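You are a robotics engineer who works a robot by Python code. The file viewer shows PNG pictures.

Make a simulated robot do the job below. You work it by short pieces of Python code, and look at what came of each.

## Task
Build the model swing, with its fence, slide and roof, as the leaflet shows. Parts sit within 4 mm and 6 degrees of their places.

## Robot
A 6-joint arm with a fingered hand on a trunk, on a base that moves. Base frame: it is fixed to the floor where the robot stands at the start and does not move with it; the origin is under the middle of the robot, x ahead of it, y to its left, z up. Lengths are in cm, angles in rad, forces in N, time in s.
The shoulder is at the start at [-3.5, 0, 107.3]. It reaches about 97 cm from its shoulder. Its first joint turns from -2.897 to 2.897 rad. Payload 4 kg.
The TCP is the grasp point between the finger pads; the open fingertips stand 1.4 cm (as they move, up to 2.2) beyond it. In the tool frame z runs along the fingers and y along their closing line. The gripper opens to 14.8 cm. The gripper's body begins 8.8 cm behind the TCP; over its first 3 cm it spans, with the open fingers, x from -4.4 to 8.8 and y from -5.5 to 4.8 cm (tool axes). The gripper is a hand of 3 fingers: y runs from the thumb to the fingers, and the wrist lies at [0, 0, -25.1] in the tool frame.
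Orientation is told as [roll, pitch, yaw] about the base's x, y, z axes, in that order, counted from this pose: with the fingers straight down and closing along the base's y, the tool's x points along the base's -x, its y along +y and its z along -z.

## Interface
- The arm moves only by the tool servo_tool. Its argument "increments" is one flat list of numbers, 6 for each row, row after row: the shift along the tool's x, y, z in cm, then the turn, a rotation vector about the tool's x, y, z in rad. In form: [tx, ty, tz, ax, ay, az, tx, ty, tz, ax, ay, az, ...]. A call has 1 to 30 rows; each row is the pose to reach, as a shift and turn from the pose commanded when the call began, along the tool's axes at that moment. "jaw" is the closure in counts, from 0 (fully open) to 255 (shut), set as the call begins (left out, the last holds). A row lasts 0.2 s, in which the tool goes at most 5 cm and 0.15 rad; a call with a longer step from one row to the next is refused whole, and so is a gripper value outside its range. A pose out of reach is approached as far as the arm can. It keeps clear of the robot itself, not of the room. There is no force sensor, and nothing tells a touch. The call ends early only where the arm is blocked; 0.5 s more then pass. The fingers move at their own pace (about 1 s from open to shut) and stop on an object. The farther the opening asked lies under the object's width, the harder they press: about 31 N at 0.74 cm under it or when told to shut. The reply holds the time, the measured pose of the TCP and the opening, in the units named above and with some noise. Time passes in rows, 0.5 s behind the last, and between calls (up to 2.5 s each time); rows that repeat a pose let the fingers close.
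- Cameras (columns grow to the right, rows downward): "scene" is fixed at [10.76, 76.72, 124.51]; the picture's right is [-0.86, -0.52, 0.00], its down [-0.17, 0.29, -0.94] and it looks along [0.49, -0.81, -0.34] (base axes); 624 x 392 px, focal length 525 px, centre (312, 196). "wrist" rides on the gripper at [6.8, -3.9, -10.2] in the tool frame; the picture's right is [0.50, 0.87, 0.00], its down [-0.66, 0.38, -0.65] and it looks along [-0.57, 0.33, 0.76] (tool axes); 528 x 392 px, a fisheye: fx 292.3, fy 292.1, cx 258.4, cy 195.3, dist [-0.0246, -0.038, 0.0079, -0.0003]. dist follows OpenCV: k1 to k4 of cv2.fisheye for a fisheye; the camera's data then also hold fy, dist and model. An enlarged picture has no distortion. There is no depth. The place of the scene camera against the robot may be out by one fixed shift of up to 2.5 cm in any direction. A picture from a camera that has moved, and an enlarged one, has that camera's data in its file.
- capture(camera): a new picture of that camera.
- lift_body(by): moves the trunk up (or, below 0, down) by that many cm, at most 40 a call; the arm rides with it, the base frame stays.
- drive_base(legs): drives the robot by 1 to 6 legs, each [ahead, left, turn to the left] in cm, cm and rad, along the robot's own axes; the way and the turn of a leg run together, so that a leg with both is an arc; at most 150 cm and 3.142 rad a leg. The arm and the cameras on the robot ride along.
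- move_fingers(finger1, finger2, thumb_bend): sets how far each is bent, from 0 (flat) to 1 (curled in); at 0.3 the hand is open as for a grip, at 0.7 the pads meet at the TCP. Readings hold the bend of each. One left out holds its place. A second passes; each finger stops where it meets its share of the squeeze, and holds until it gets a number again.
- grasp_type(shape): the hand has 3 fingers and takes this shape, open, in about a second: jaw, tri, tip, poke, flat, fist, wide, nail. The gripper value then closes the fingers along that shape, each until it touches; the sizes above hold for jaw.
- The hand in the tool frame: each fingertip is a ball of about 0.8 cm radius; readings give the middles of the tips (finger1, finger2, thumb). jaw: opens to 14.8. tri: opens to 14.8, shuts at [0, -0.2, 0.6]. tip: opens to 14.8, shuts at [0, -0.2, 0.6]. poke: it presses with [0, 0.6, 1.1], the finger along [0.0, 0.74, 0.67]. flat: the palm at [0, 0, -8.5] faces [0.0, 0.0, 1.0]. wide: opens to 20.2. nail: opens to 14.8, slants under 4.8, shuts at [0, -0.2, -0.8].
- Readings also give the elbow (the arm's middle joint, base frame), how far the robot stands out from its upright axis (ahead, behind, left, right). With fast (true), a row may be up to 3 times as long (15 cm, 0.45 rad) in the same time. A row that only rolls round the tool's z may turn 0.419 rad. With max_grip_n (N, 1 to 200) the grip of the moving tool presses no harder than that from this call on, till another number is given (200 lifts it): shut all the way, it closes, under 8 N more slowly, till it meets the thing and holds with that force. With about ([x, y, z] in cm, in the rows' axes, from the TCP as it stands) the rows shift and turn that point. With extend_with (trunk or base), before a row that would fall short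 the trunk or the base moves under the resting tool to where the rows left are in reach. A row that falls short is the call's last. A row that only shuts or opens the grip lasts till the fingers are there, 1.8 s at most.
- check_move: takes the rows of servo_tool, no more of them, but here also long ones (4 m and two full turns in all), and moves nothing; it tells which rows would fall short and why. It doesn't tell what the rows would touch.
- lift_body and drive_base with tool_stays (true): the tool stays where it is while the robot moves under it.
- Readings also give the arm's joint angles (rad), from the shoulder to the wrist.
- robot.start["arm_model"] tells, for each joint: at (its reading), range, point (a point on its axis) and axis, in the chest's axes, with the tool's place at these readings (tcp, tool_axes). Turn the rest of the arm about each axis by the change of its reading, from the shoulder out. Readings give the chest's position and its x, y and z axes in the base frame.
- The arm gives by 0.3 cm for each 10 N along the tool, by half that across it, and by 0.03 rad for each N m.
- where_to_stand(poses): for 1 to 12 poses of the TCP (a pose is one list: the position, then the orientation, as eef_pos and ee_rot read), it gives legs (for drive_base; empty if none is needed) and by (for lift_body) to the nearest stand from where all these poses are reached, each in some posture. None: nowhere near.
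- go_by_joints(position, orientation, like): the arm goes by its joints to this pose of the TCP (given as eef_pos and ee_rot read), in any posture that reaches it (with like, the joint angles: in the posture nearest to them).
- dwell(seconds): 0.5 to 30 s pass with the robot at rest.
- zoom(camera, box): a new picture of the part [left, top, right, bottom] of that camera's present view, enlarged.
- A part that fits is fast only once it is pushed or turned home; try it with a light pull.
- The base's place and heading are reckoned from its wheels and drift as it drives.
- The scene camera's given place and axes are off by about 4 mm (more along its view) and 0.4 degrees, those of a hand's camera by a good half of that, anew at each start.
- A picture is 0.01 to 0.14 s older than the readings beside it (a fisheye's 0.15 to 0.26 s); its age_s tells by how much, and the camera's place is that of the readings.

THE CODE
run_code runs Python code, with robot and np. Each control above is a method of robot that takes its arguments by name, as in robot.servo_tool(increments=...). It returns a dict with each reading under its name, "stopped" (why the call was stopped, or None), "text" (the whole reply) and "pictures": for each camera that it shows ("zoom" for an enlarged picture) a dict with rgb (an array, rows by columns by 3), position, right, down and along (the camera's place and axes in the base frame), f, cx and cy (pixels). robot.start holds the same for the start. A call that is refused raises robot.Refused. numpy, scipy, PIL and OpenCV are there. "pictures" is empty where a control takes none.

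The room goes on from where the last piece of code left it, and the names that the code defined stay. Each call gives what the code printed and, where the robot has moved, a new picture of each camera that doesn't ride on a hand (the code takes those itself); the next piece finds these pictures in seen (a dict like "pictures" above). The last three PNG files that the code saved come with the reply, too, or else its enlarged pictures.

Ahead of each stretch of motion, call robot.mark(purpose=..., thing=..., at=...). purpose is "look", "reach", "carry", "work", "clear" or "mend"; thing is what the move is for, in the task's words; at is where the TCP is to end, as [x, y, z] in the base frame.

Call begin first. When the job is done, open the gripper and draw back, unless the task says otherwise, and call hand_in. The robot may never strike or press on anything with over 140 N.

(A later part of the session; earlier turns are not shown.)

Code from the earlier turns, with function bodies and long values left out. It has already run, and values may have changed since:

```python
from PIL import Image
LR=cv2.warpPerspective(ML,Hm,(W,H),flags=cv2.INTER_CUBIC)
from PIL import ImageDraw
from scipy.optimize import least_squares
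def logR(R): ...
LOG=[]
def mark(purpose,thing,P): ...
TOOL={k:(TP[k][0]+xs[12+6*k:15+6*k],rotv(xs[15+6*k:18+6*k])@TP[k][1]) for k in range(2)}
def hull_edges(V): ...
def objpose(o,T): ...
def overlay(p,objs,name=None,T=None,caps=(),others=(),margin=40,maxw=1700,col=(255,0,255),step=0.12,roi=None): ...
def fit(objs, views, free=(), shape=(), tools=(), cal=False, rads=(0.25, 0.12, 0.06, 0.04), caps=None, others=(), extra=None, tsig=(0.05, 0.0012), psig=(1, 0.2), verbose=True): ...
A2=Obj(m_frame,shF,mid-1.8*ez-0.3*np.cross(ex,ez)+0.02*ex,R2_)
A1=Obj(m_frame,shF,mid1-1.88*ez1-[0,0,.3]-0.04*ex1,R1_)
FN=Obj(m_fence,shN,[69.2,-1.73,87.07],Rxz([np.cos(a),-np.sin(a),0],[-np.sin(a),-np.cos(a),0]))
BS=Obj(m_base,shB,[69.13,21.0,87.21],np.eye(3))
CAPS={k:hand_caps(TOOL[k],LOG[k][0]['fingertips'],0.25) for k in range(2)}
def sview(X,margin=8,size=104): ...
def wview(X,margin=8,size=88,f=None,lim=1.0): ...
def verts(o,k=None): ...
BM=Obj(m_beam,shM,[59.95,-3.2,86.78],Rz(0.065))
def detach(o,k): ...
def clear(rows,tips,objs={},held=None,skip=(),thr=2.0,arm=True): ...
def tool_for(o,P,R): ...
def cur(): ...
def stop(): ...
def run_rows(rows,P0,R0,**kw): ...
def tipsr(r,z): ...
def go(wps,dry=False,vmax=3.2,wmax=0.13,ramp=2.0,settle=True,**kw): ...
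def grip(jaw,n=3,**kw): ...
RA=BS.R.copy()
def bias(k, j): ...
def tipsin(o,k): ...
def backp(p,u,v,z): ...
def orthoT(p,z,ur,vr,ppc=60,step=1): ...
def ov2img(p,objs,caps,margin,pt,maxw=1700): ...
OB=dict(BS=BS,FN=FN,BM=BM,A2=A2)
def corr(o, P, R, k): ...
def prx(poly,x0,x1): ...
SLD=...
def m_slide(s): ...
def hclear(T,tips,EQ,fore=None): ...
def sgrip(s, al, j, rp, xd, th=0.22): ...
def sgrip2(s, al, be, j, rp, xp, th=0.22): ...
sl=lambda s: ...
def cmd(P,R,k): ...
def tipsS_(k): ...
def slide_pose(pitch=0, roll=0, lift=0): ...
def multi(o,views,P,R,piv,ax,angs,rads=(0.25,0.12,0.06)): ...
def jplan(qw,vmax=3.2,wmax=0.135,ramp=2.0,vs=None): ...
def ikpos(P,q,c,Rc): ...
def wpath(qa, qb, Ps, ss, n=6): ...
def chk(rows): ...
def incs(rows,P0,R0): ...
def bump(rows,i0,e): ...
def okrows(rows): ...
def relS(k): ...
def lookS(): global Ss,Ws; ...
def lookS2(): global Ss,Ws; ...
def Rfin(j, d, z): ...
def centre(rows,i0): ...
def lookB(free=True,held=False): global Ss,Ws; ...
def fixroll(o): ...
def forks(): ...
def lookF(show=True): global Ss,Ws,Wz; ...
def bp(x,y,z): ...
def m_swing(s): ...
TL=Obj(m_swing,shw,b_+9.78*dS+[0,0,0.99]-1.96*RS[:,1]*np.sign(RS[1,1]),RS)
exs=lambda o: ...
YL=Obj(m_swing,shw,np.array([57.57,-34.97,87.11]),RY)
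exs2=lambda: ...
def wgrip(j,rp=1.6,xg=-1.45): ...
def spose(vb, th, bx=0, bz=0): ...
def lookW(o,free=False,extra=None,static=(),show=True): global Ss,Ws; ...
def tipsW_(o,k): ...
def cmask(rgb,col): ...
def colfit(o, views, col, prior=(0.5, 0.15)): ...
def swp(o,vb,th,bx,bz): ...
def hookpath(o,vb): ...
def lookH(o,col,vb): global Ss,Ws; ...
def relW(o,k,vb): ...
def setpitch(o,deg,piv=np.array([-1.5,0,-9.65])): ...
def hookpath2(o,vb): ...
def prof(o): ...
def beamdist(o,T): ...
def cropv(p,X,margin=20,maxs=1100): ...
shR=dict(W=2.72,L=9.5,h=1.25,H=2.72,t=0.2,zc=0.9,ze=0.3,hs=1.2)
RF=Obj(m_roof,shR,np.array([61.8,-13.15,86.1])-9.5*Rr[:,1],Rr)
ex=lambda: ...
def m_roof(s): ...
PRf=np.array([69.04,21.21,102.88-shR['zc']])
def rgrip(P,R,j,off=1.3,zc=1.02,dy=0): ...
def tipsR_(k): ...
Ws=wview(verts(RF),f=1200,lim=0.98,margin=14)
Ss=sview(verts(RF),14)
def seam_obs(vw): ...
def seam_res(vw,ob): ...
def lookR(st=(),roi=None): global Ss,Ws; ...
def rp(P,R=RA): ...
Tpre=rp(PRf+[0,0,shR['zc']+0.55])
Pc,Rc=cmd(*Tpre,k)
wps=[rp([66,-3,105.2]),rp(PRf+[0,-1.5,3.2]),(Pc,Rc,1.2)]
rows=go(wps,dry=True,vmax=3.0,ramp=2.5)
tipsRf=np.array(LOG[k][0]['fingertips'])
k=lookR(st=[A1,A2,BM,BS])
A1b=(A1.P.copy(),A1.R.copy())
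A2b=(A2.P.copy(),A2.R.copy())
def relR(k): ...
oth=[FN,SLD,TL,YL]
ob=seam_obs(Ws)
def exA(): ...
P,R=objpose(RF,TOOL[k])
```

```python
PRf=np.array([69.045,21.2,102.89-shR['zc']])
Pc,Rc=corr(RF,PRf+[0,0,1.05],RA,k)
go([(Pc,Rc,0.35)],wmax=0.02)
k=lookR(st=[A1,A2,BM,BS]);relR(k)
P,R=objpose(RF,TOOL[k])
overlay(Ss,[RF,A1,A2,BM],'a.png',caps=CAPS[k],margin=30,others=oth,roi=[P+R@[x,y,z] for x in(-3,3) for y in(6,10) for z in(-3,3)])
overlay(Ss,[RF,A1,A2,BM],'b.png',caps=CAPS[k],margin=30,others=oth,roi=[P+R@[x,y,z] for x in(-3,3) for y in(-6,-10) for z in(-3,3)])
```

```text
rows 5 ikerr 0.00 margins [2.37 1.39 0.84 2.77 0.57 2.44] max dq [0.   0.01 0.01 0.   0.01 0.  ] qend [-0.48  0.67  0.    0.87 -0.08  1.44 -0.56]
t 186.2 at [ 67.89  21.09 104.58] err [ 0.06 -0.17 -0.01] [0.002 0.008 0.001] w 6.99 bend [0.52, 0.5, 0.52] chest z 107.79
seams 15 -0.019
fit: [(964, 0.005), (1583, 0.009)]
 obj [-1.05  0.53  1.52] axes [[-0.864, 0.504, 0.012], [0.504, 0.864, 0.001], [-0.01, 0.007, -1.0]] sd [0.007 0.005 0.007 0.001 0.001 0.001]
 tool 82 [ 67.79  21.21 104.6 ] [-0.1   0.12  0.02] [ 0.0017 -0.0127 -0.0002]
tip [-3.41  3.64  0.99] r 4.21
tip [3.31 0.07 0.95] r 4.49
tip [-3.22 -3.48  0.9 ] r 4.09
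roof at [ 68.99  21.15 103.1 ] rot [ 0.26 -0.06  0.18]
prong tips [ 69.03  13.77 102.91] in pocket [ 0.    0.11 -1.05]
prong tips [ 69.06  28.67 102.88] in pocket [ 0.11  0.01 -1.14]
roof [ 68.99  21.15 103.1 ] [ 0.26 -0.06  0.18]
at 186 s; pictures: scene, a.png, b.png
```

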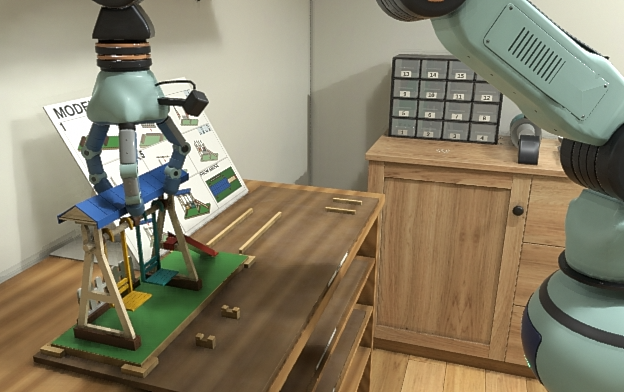

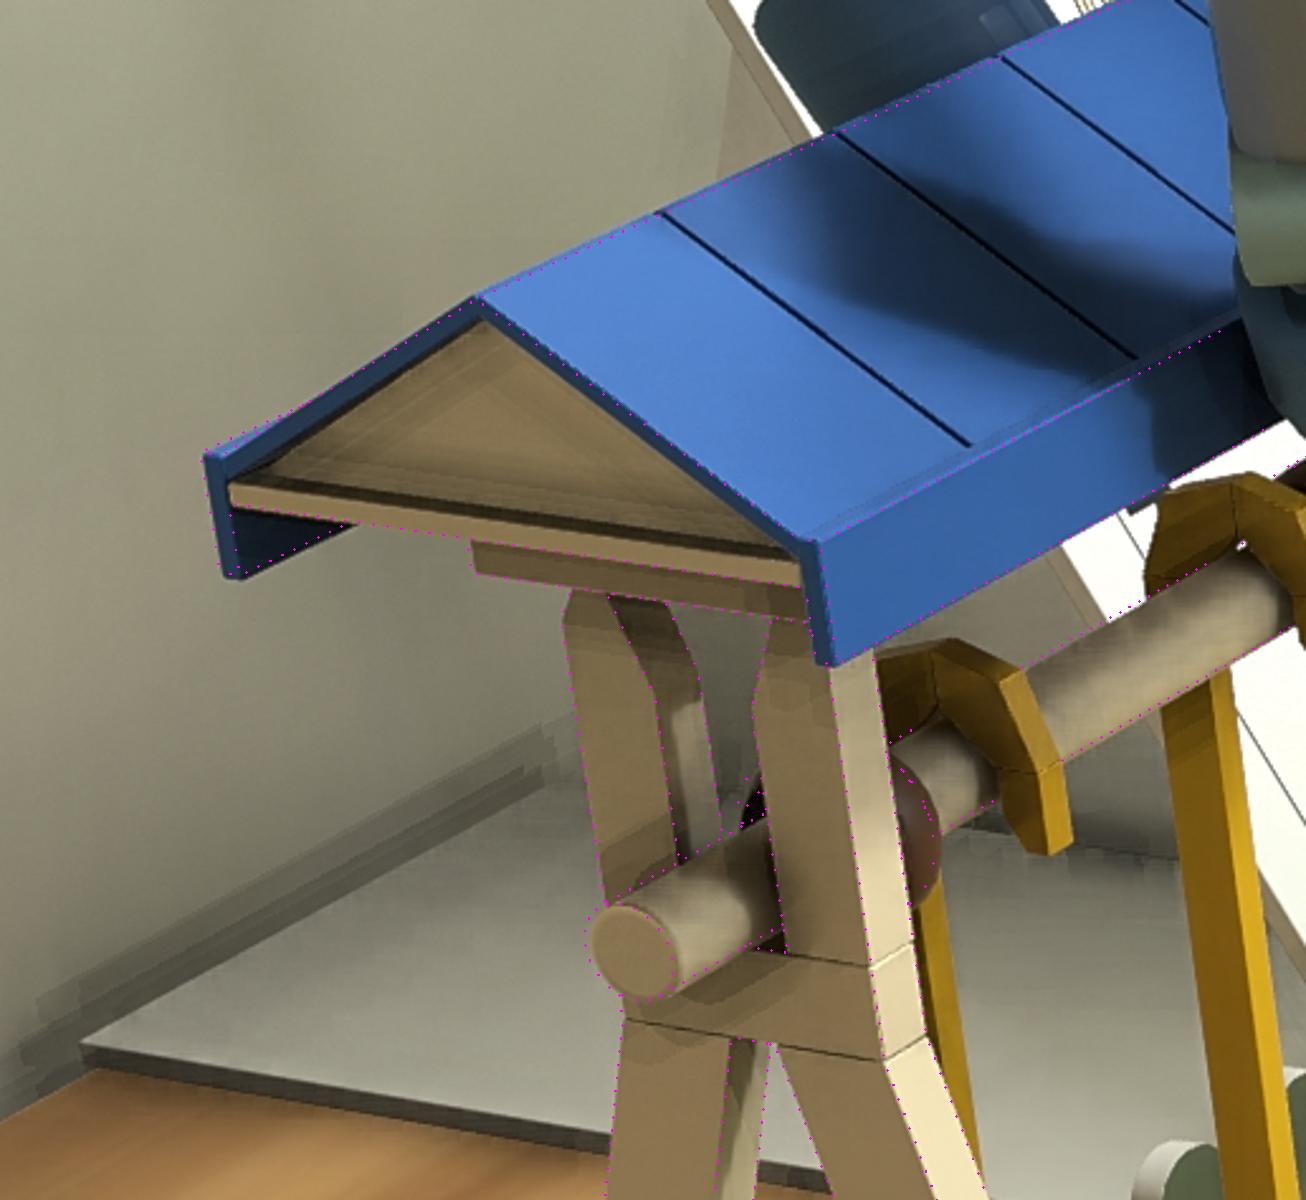

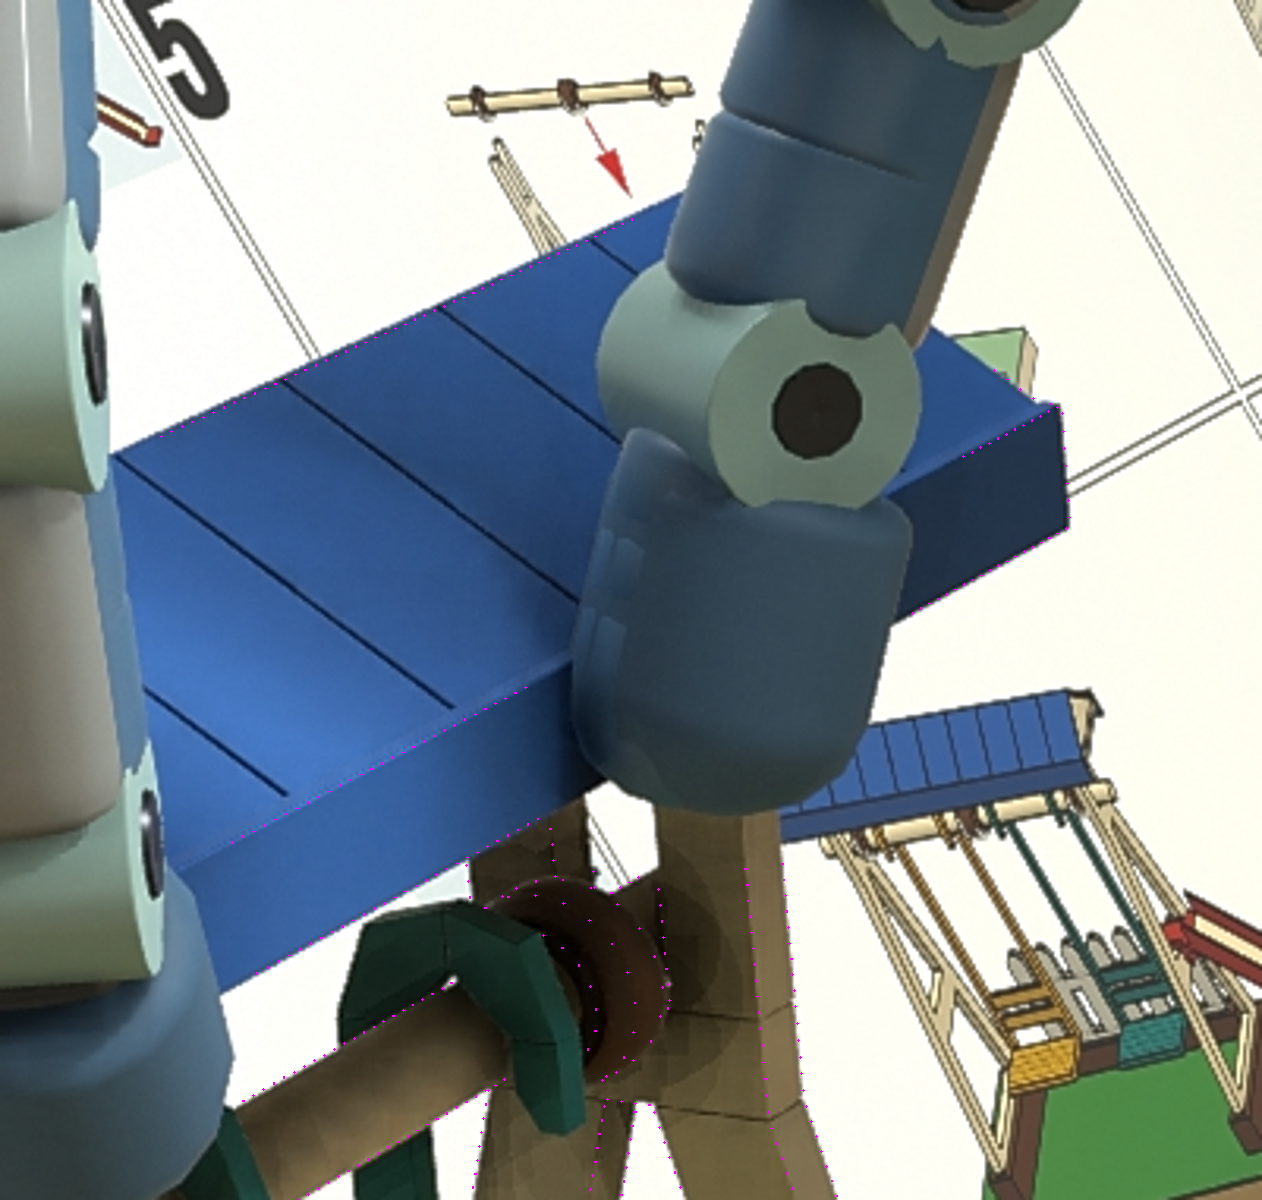

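```python
Pc,Rc=corr(RF,PRf+[0,0,0.03],RA,k)
go([(Pc,Rc,0.3)],wmax=0.02)
k=lookR(st=[A1,A2,BM,BS]);relR(k)
P,R=objpose(RF,TOOL[k])
overlay(Ss,[RF,A1,A2,BM],'a.png',caps=CAPS[k],margin=30,others=oth,roi=[P+R@[x,y,z] for x in(-3,3) for y in(6,10) for z in(-3,3)])
```

```text
rows 7 ikerr 0.00 margins [2.38 1.39 0.83 2.78 0.56 2.43] max dq [0.   0.01 0.03 0.   0.02 0.01] qend [-0.48  0.67  0.    0.91 -0.09  1.41 -0.56]
t 187.6 at [ 67.94  21.14 103.54] err [ 0.09 -0.12  0.01] [0.002 0.011 0.003] w 6.99 bend [0.52, 0.5, 0.52] chest z 107.79
seams 15 -0.095
fit: [(876, 0.004), (1471, 0.009)]
 obj [-1.06  0.54  1.53] axes [[-0.863, 0.504, 0.006], [0.504, 0.863, 0.002], [-0.004, 0.005, -1.0]] sd [0.007 0.005 0.007 0.001 0.001 0.001]
 tool 83 [ 67.89  21.24 103.53] [-0.06  0.09 -0.01] [-0.0004 -0.0028 -0.    ]
tip [-3.42  3.64  1.01] r 4.21
tip [3.29 0.06 0.94] r 4.49
tip [-3.23 -3.48  0.92] r 4.09
roof at [ 69.09  21.18 102.01] rot [0.04 0.16 0.21]
prong tips [ 69.03  13.77 102.91] in pocket [-0.1   0.09  0.01]
prong tips [ 69.06  28.67 102.88] in pocket [ 0.02 -0.01 -0.03]
roof [ 69.09  21.18 102.01] [0.04 0.16 0.21]
at 188 s; pictures: scene, b.png, a.png
```

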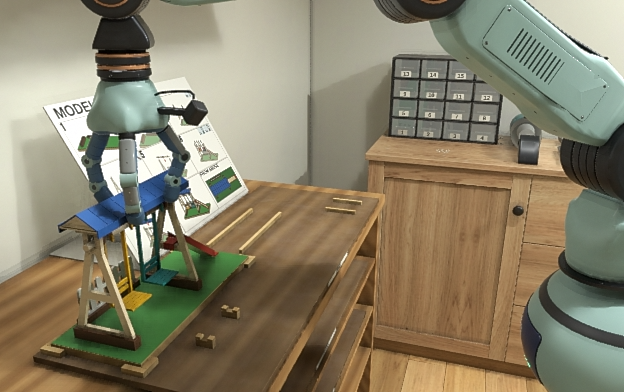

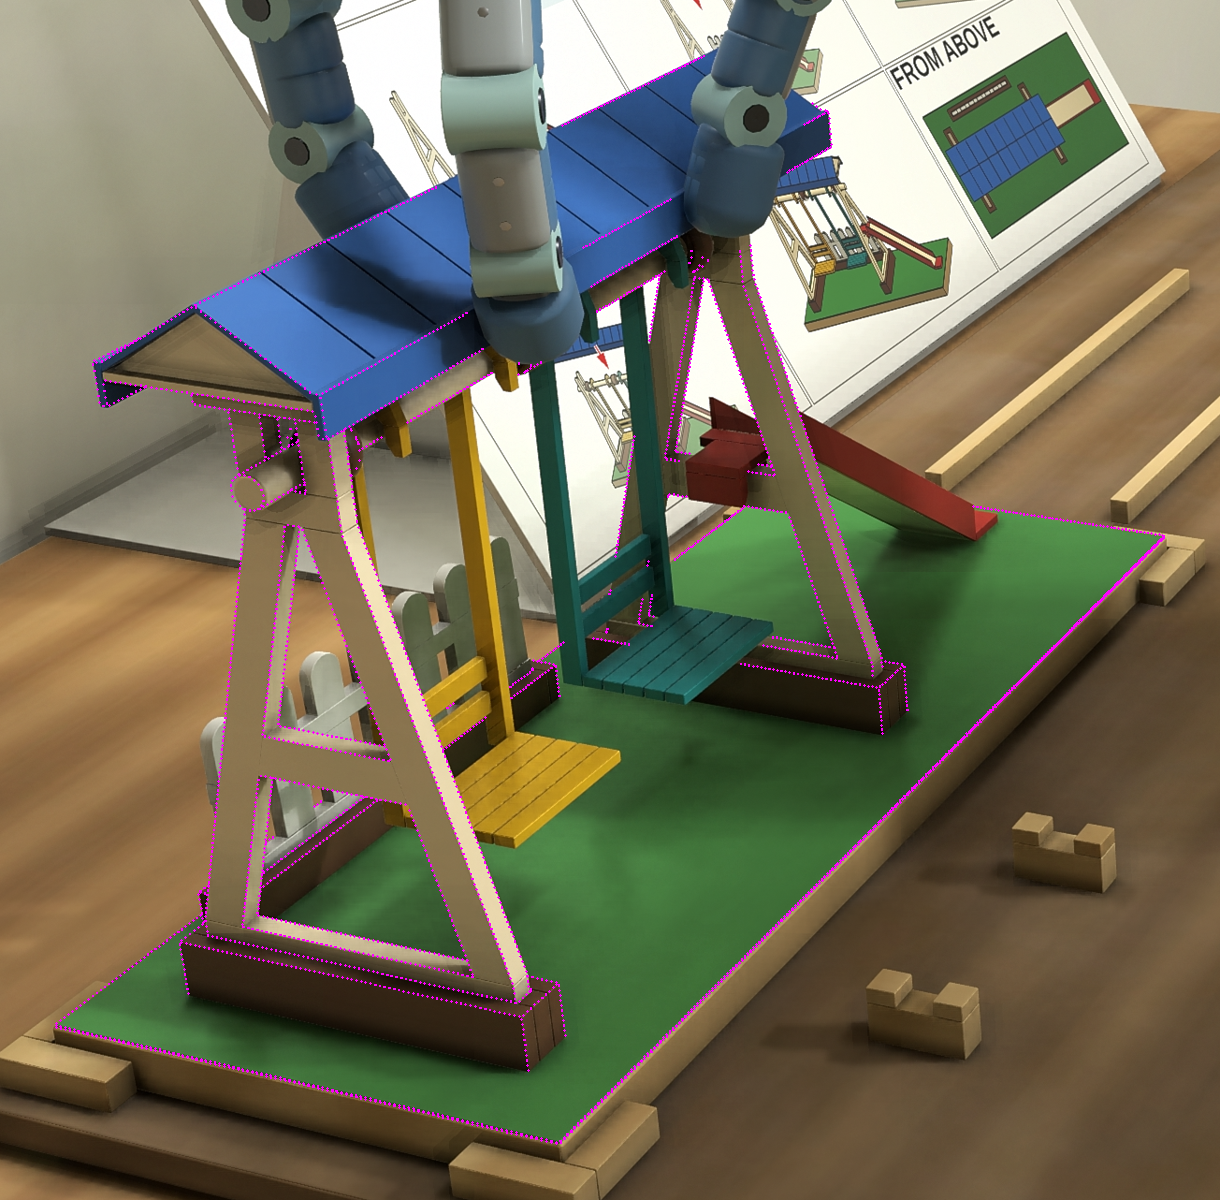

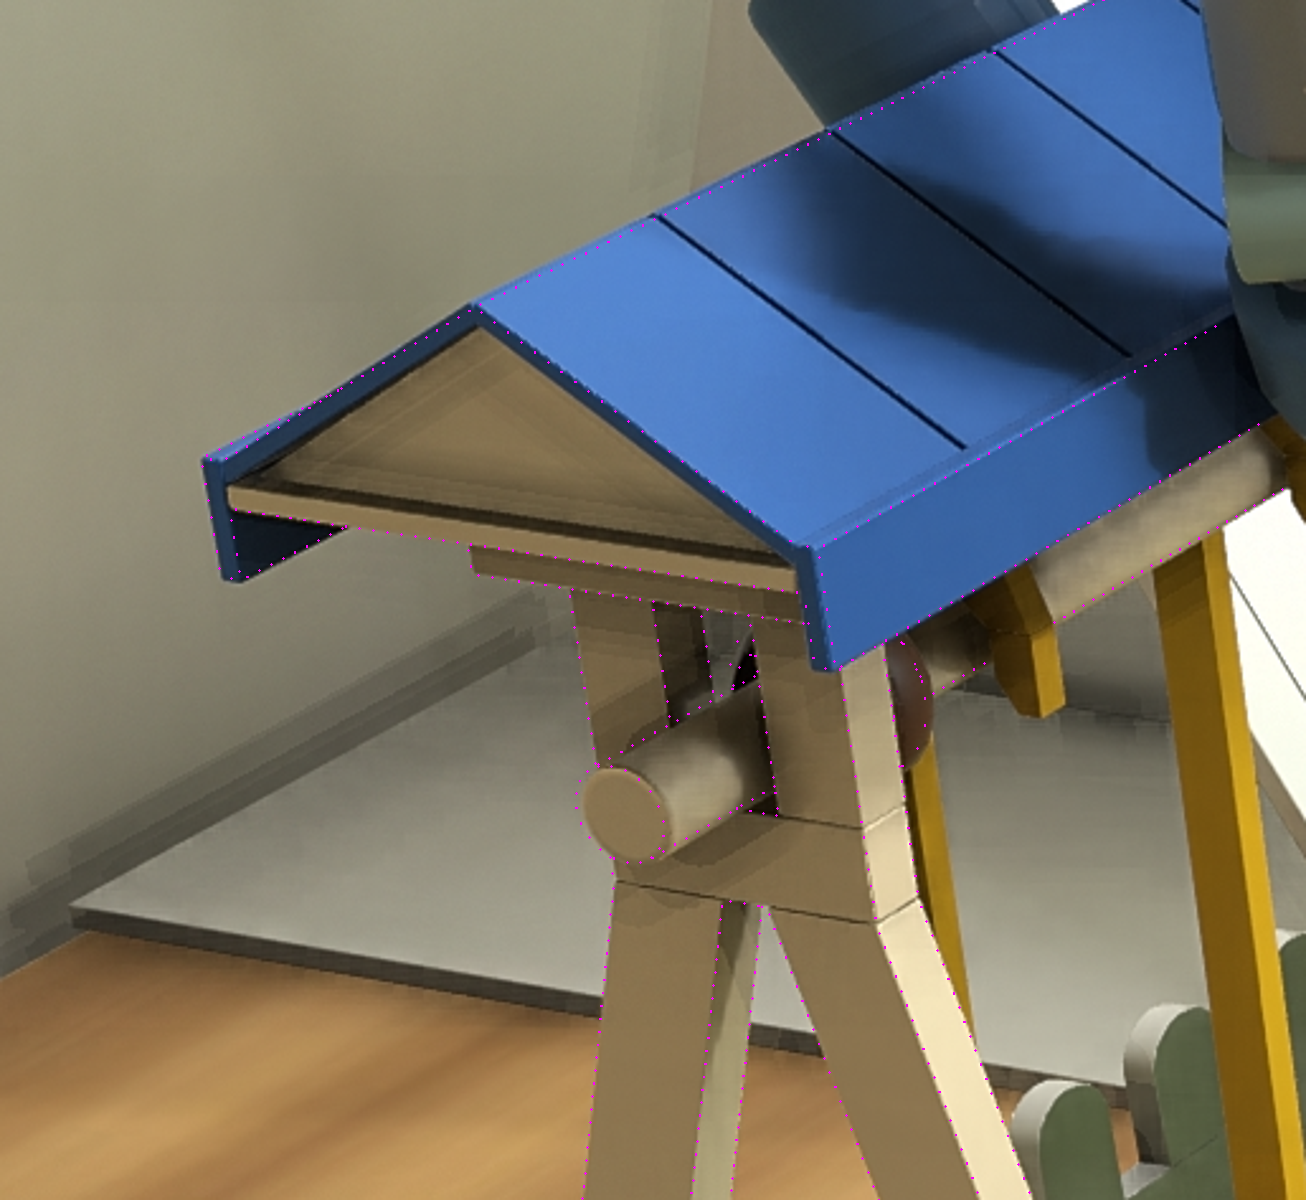

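```python
detach(RF,k);OB['RF']=RF
P0,R0=cur()
wps=[(P0+[0,0,5.5],R0,1.8),(P0+[-4,0,8],R0),(P0+[-13,-1,9],R0)]
rows=go(wps,dry=True,vmax=2.8)
clear(rows,tipsr(6.1,0.6),OB,thr=3)
mark('clear','roof',rows[-1][0])
run_rows([(P0,R0)]*3+rows,P0,R0,jaw=70)
k=stop()
objs=[BS,FN,A1,A2,SLD,BM,TL,YL,RF]
X=np.concatenate([verts(o) for o in objs])
Ws=wview(X,f=1400,lim=0.98,margin=14);Ss=sview(X,14)
fit([BS],[Ws],tools=[k],rads=(0.4,0.2,0.1),caps=CAPS,tsig=(0.1,0.004),others=objs[1:])
overlay(Ws,objs,'a.png',caps=CAPS[k],margin=60);cropv(Ss,X,30,1300).save('b.png')
```

```text
rows 12 ikerr 0.00 margins [2.26 1.38 0.72 2.76 0.45 2.44] max dq [0.02 0.08 0.13 0.   0.05 0.03] qend [-0.6   0.26  0.    1.35 -0.1   1.38 -0.44]
clearance: {('A2', 'hand'): (2.22, 0, 'f0.2'), ('A1', 'hand'): (2.19, 0, 'f2.2'), ('TL', 'hand'): (2.56, 0, 'f2.2'), ('YL', 'hand'): (2.51, 0, 'f0.2'), ('RF', 'hand'): (0.72, 0, 'f0.2')}
t 191.8 at [ 54.91  20.21 112.52] err [ 0.03 -0.03 -0.01] [-0.004 -0.001 -0.006] w 10.52 bend [0.41, 0.41, 0.42] chest z 107.79
fit: [(575, 0.01)]
 tool 84 [ 54.92  20.23 112.5 ] [ 0.01  0.02 -0.02] [ 0.0015 -0.0065 -0.0002]
142 81 1388 1317 1.043338683788122
at 192 s; pictures: scene, a.png, b.png
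```

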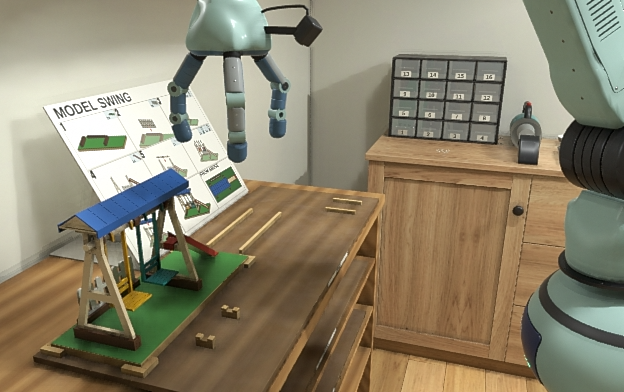

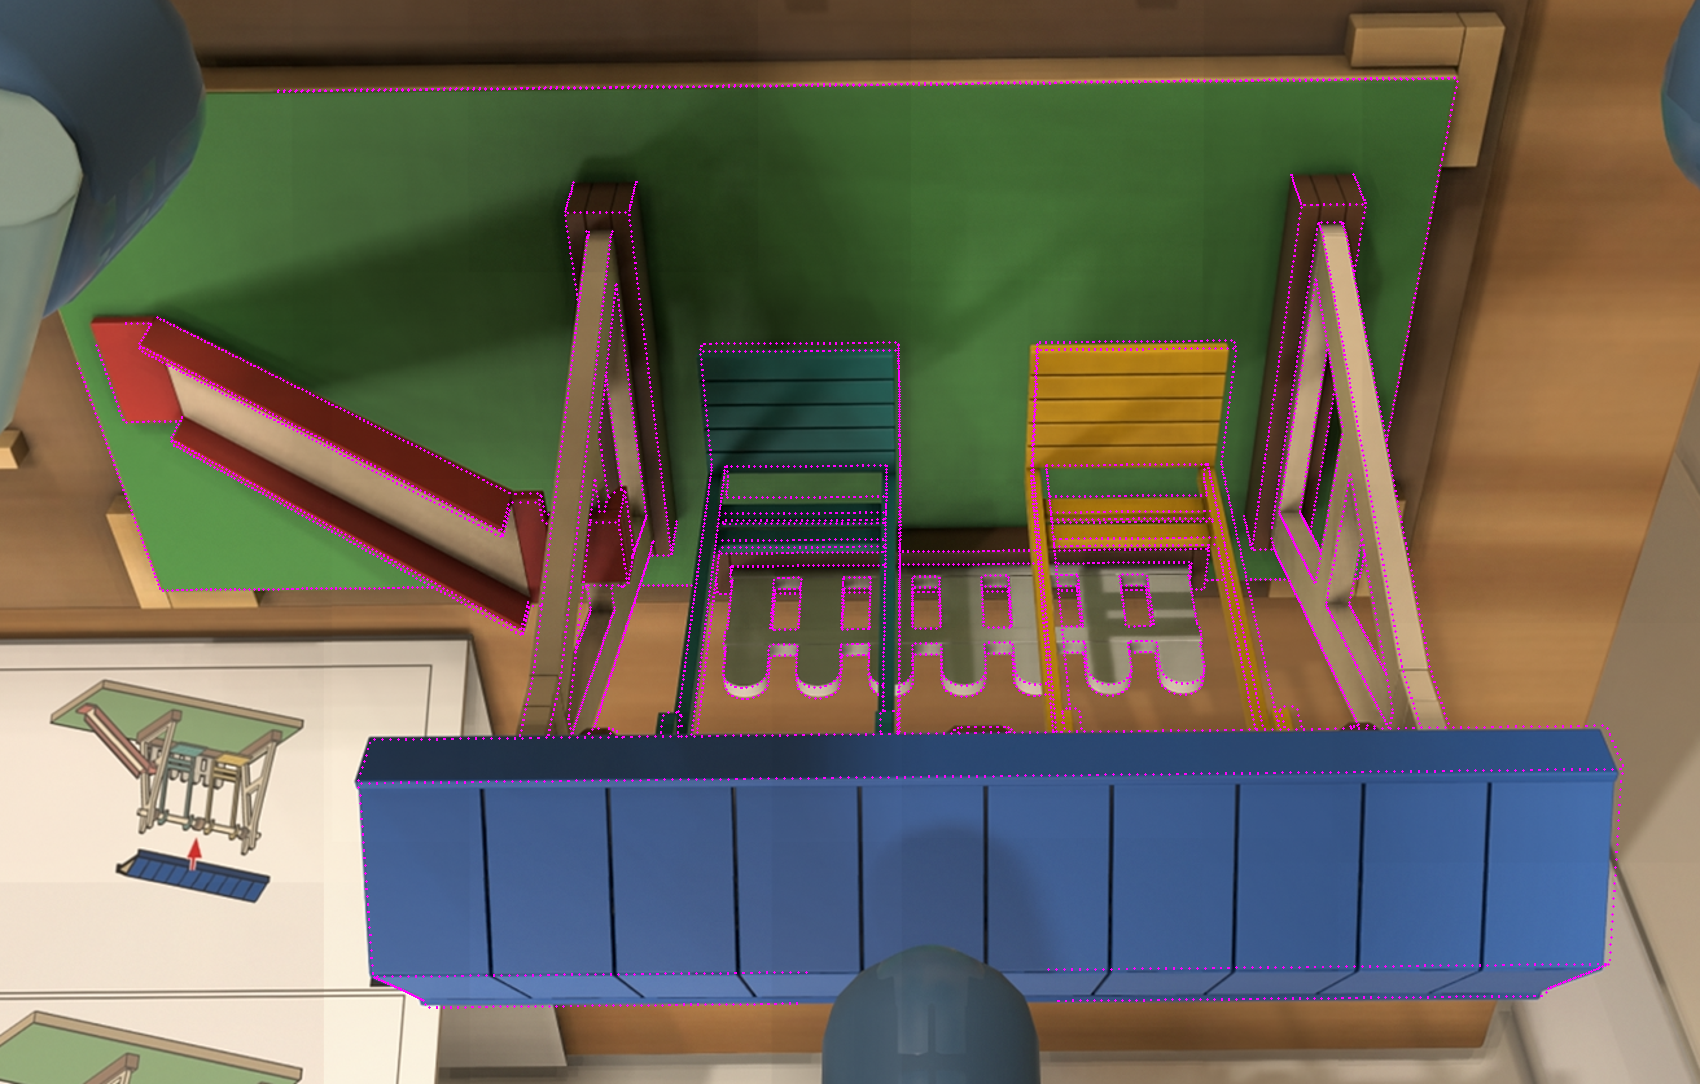

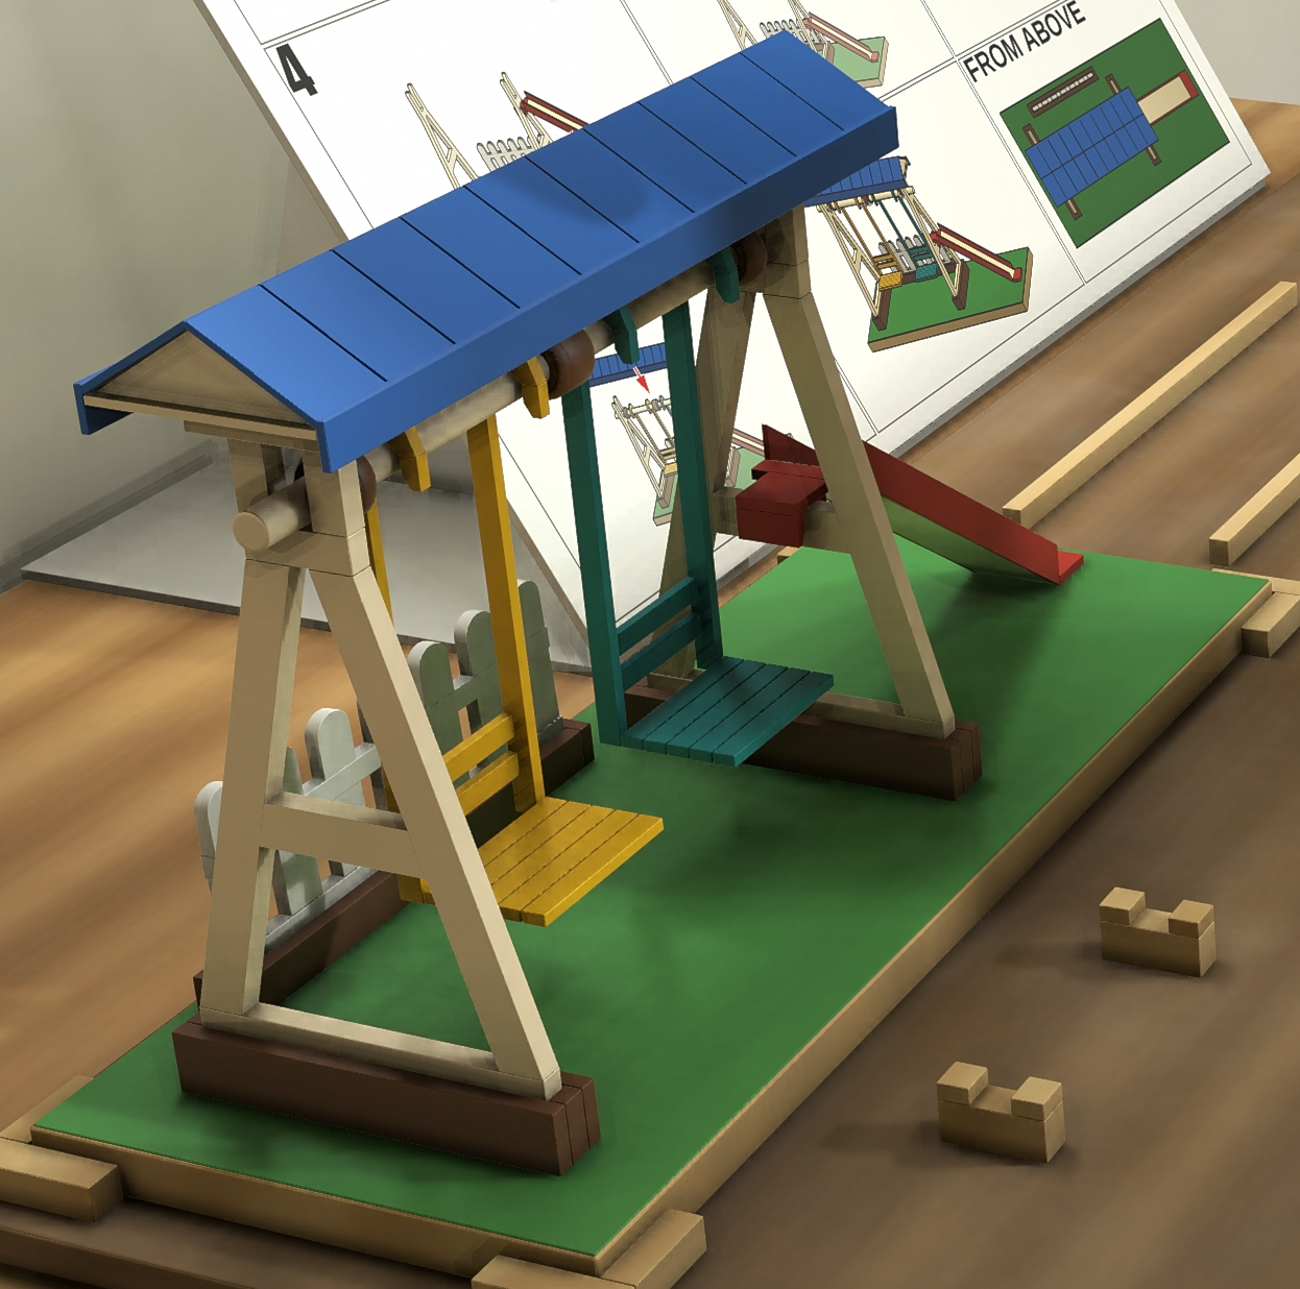

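```python
fr_=[FN,A1,A2,SLD,BM,TL,YL,RF];nm_=['FN','A1','A2','SLD','BM','TL','YL','RF']
old=[(o.P.copy(),o.R.copy()) for o in fr_]
fit(objs,[Ws,Ss],free=fr_,tools=[k],rads=(0.15,0.08,0.05),caps=CAPS,tsig=(0.1,0.004),psig=(0.15,0.02),verbose=False)
for n,o,(P,R) in zip(nm_,fr_,old):
    print(n,'rel base',(RA.T@(o.P-BS.P)).round(2),'moved',(o.P-P).round(2),np.degrees(logR(o.R@R.T)).round(1),'axes',(RA.T@o.R).round(3).T.tolist())
relR(k);relW(YL,k,3.35);relW(TL,k,-3.35)
print(BS.sh)
V=verts(FN);print('fence range',(V-BS.P).min(0).round(2),(V-BS.P).max(0).round(2))
Image.fromarray(LR).crop((1000,1290,2020,1948)).resize((1530,987),Image.LANCZOS).save('a.png')
Image.fromarray(LR).resize((1700,1104),Image.LANCZOS).save('b.png')
```

```text
FN rel base [ 5.29 -0.01  0.03] moved [ 0.02  0.01 -0.  ] [ 0.1 -0.6  0.1] axes [[-0.001, 1.0, 0.0], [-0.999, -0.001, 0.048], [0.048, -0.0, 0.999]]
A1 rel base [-0.03 -7.49  0.02] moved [ 0.02 -0.01 -0.01] [0.2 0.  0.1] axes [[1.0, -0.001, -0.001], [0.001, 1.0, -0.002], [0.001, 0.002, 1.0]]
A2 rel base [0.03 7.49 0.  ] moved [ 0.    0.   -0.01] [0.2 0.1 0.1] axes [[1.0, -0.001, -0.0], [0.001, 1.0, 0.002], [0.0, -0.002, 1.0]]
SLD rel base [-0.09 -7.43 -0.02] moved [-0.08  0.05  0.03] [-0.1 -0.2  0.2] axes [[1.0, 0.004, 0.001], [-0.004, 1.0, -0.005], [-0.001, 0.005, 1.0]]
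BM rel base [-0.02  0.01 13.21] moved [-0.01 -0.06 -0.01] [-0.   0.1  0.2] axes [[1.0, -0.003, -0.013], [0.003, 1.0, -0.0], [0.013, 0.0, 1.0]]
TL rel base [-0.   -3.47 13.19] moved [ 0.04 -0.09 -0.04] [-0.1 -1.   0.1] axes [[1.0, -0.003, 0.002], [0.003, 1.0, 0.0], [-0.002, -0.0, 1.0]]
YL rel base [-0.07  3.38 13.25] moved [-0.   -0.03 -0.  ] [-0.1 -0.3 -0.1] axes [[1.0, -0.003, -0.005], [0.003, 1.0, -0.001], [0.005, 0.001, 1.0]]
RF rel base [ 0.07 -0.02 14.73] moved [ 0.04 -0.05 -0.01] [-0.  -0.2 -0.4] axes [[1.0, -0.002, 0.0], [0.002, 1.0, 0.0], [-0.0, -0.0, 1.0]]
prong tips [ 69.06  13.69 102.89] in pocket [-0.07  0.06  0.  ]
prong tips [ 69.08  28.62 102.88] in pocket [-0.05 -0.01 -0.02]
roof [ 69.13  21.13 102.  ] [ 0.02 -0.   -0.14]
beam in hooks [array([ 0.07, -0.04]), array([ 0.07, -0.04])] v err 0.02 seat v err 0.01 rot [-0.1  0.3 -0.1]
beam in hooks [array([-0.02,  0.03]), array([-0.02,  0.03])] v err -0.12 seat v err -0.12 rot [ 0.  -0.1 -0.1]
{'pw': np.float64(6.436869970381912), 'pv0': np.float64(-19.94007320845426), 'pv1': np.float64(9.955573674713188), 'pt': 1.3, 'd': np.float64(7.499599495854159), 'ax': np.float64(4.417637935567122), 'ay': np.float64(0.6536919782106287), 'bx': np.float64(4.03038774643603), 'by': np.float64(0.2635422914309916), 'h': np.float64(1.4017577466920927), 'fx': np.float64(5.305494963718602), 'fax': np.float64(0.6189194571331564), 'fay': np.float64(5.913040766300325), 'fbx': np.float64(0.22508822554702096), 'fby': np.float64(5.532537541979527), 'fh': np.float64(0.9968528951376884)}
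fence range [ 5.1  -5.51  0.04] [5.7  5.5  5.05]
at 192 s; pictures: a.png, b.png
```

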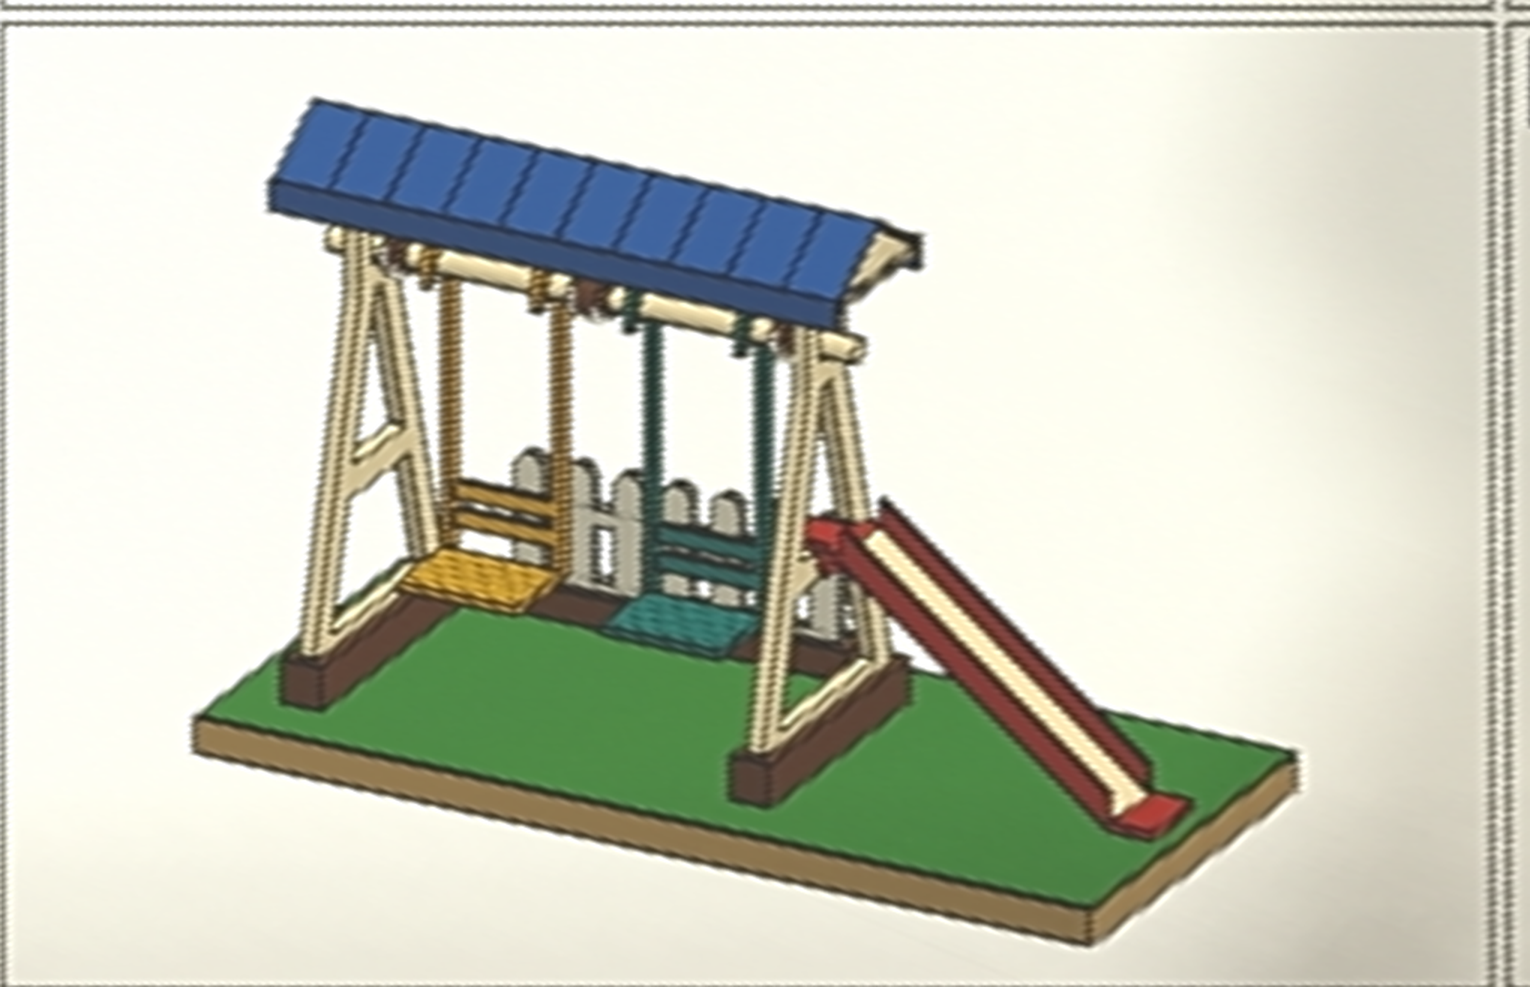

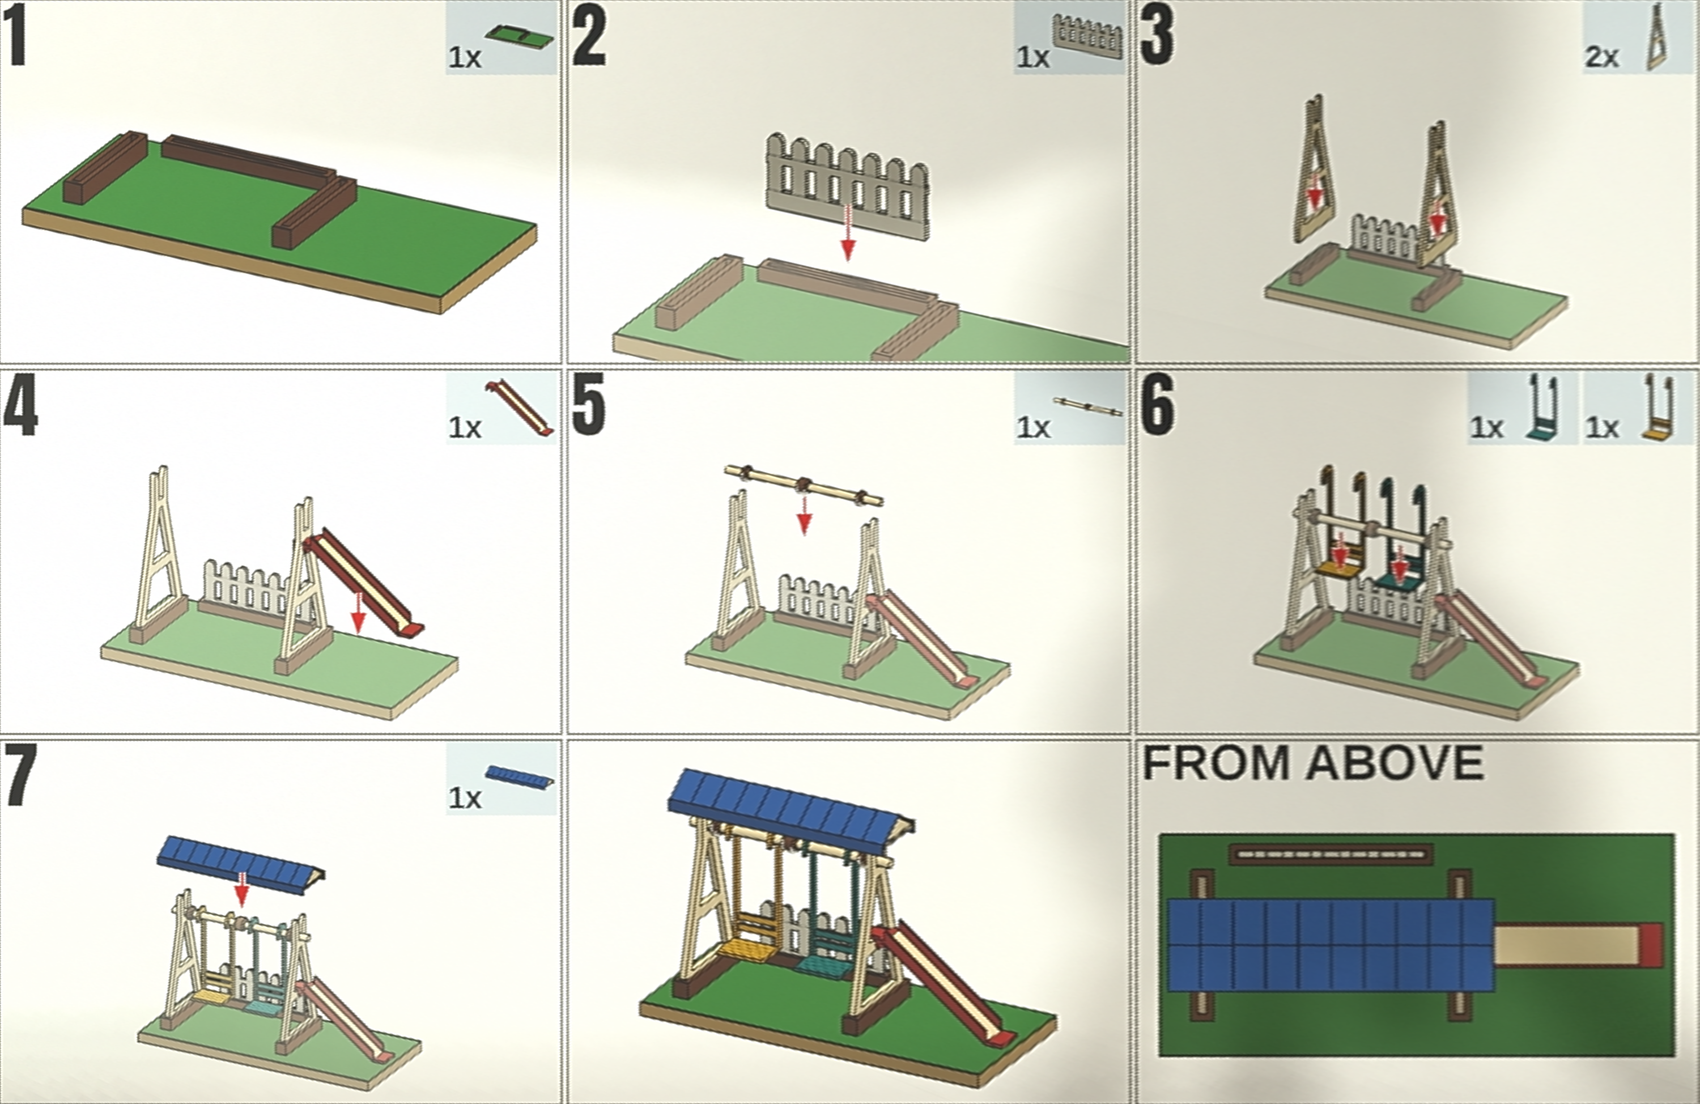

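```python
s=BS.sh;im=Image.fromarray(LR).crop((1000,1290,2020,1948)).resize((1530,987),Image.LANCZOS)
P3=np.array([[-s['pw'],s['pv1'],0],[-s['pw'],s['pv0'],0],[s['pw'],s['pv0'],0],[-4.42,7.5-.65,0],[-4.42,-7.5-.65,0],[-1.2,-7.5-.24,12.8]])
P2=np.array([[195,717],[1090,907],[1296,754],[322,709],[769,806],[815,362]],float)
def ocam(x,X):
    az,el,sx,sy,cx,cy=x;r=np.array([np.sin(az),-np.cos(az),0]);f=np.array([np.cos(az),np.sin(az),0]);up=f*np.sin(el)+np.array([0,0,np.cos(el)])
    return np.c_[cx+sx*X@r,cy-sy*X@up]
so=least_squares(lambda x:np.r_[(ocam(x,P3[:5])-P2[:5]).ravel(),(x[2]-x[3])*20],[0.5,0.4,34,34,600,700]);print(so.x.round(3),np.abs(so.fun).max().round(1))
d=ImageDraw.Draw(im)
for o in [FN,A1,A2,SLD,TL,YL,RF]:
    for V in o.fn(o.sh):
        V=np.array(V);W_=(V@o.R.T+o.P-BS.P)@RA;q=ocam(so.x,W_)
        for a,b,_,_ in hull_edges(V)[0]: d.line([tuple(q[a]),tuple(q[b])],fill=(255,0,255),width=1)
im.save('a.png')
```

```text
[  0.493   0.41   33.939  33.939 596.814 702.151] 1.9
at 192 s; pictures: a.png
```

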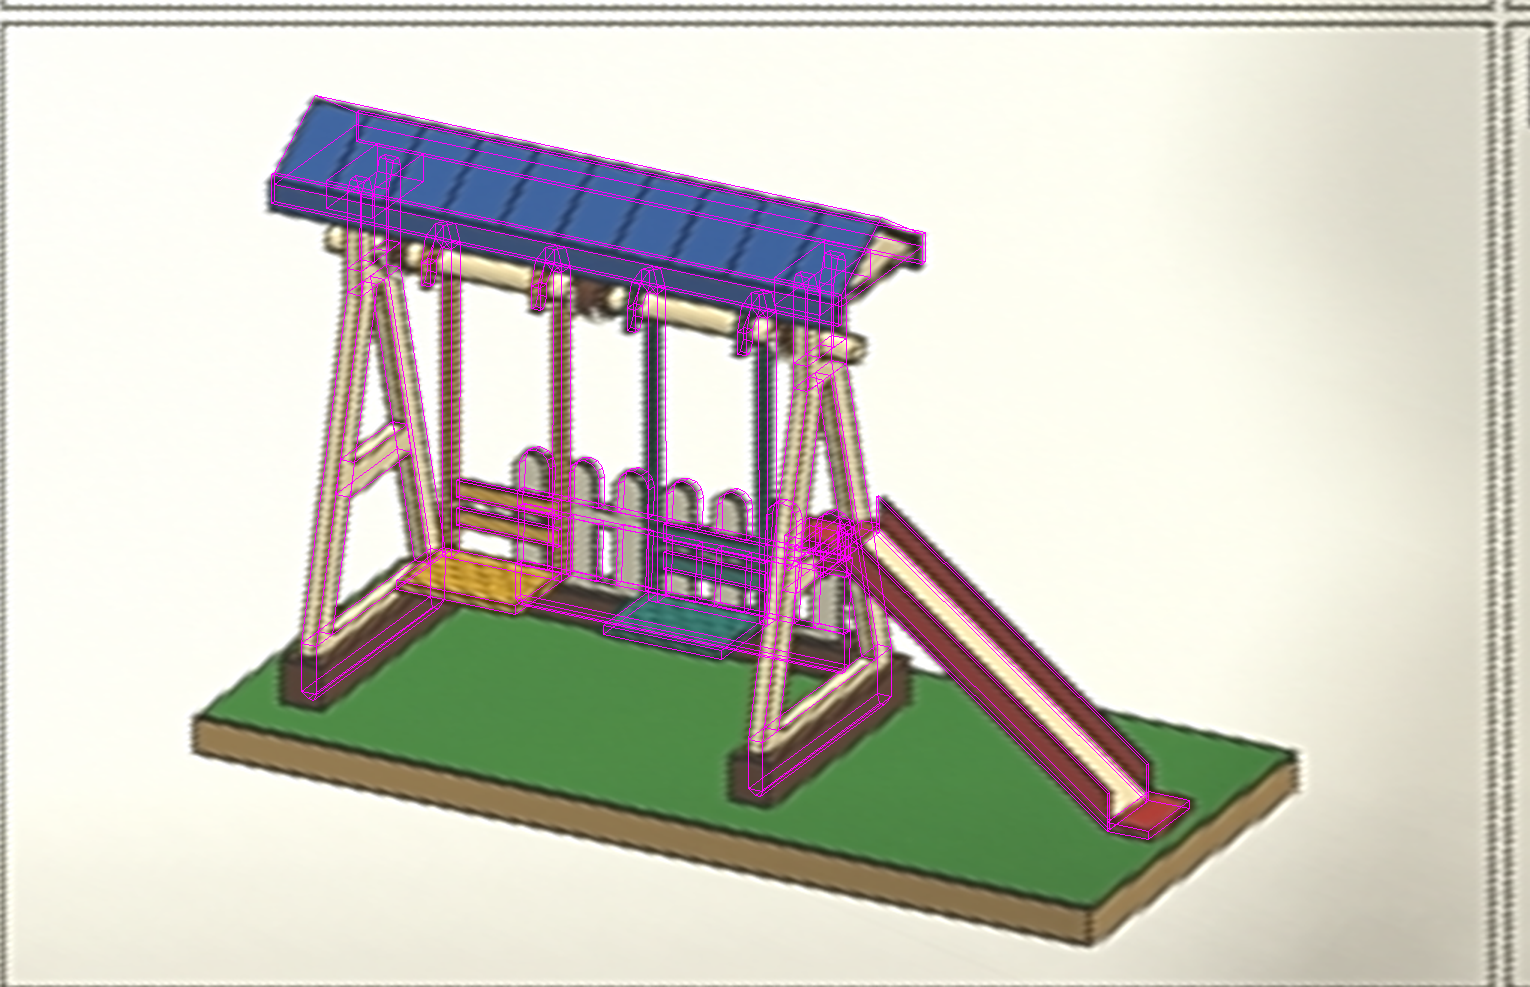

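Request:
hand_in()

```text
Handed in.
```

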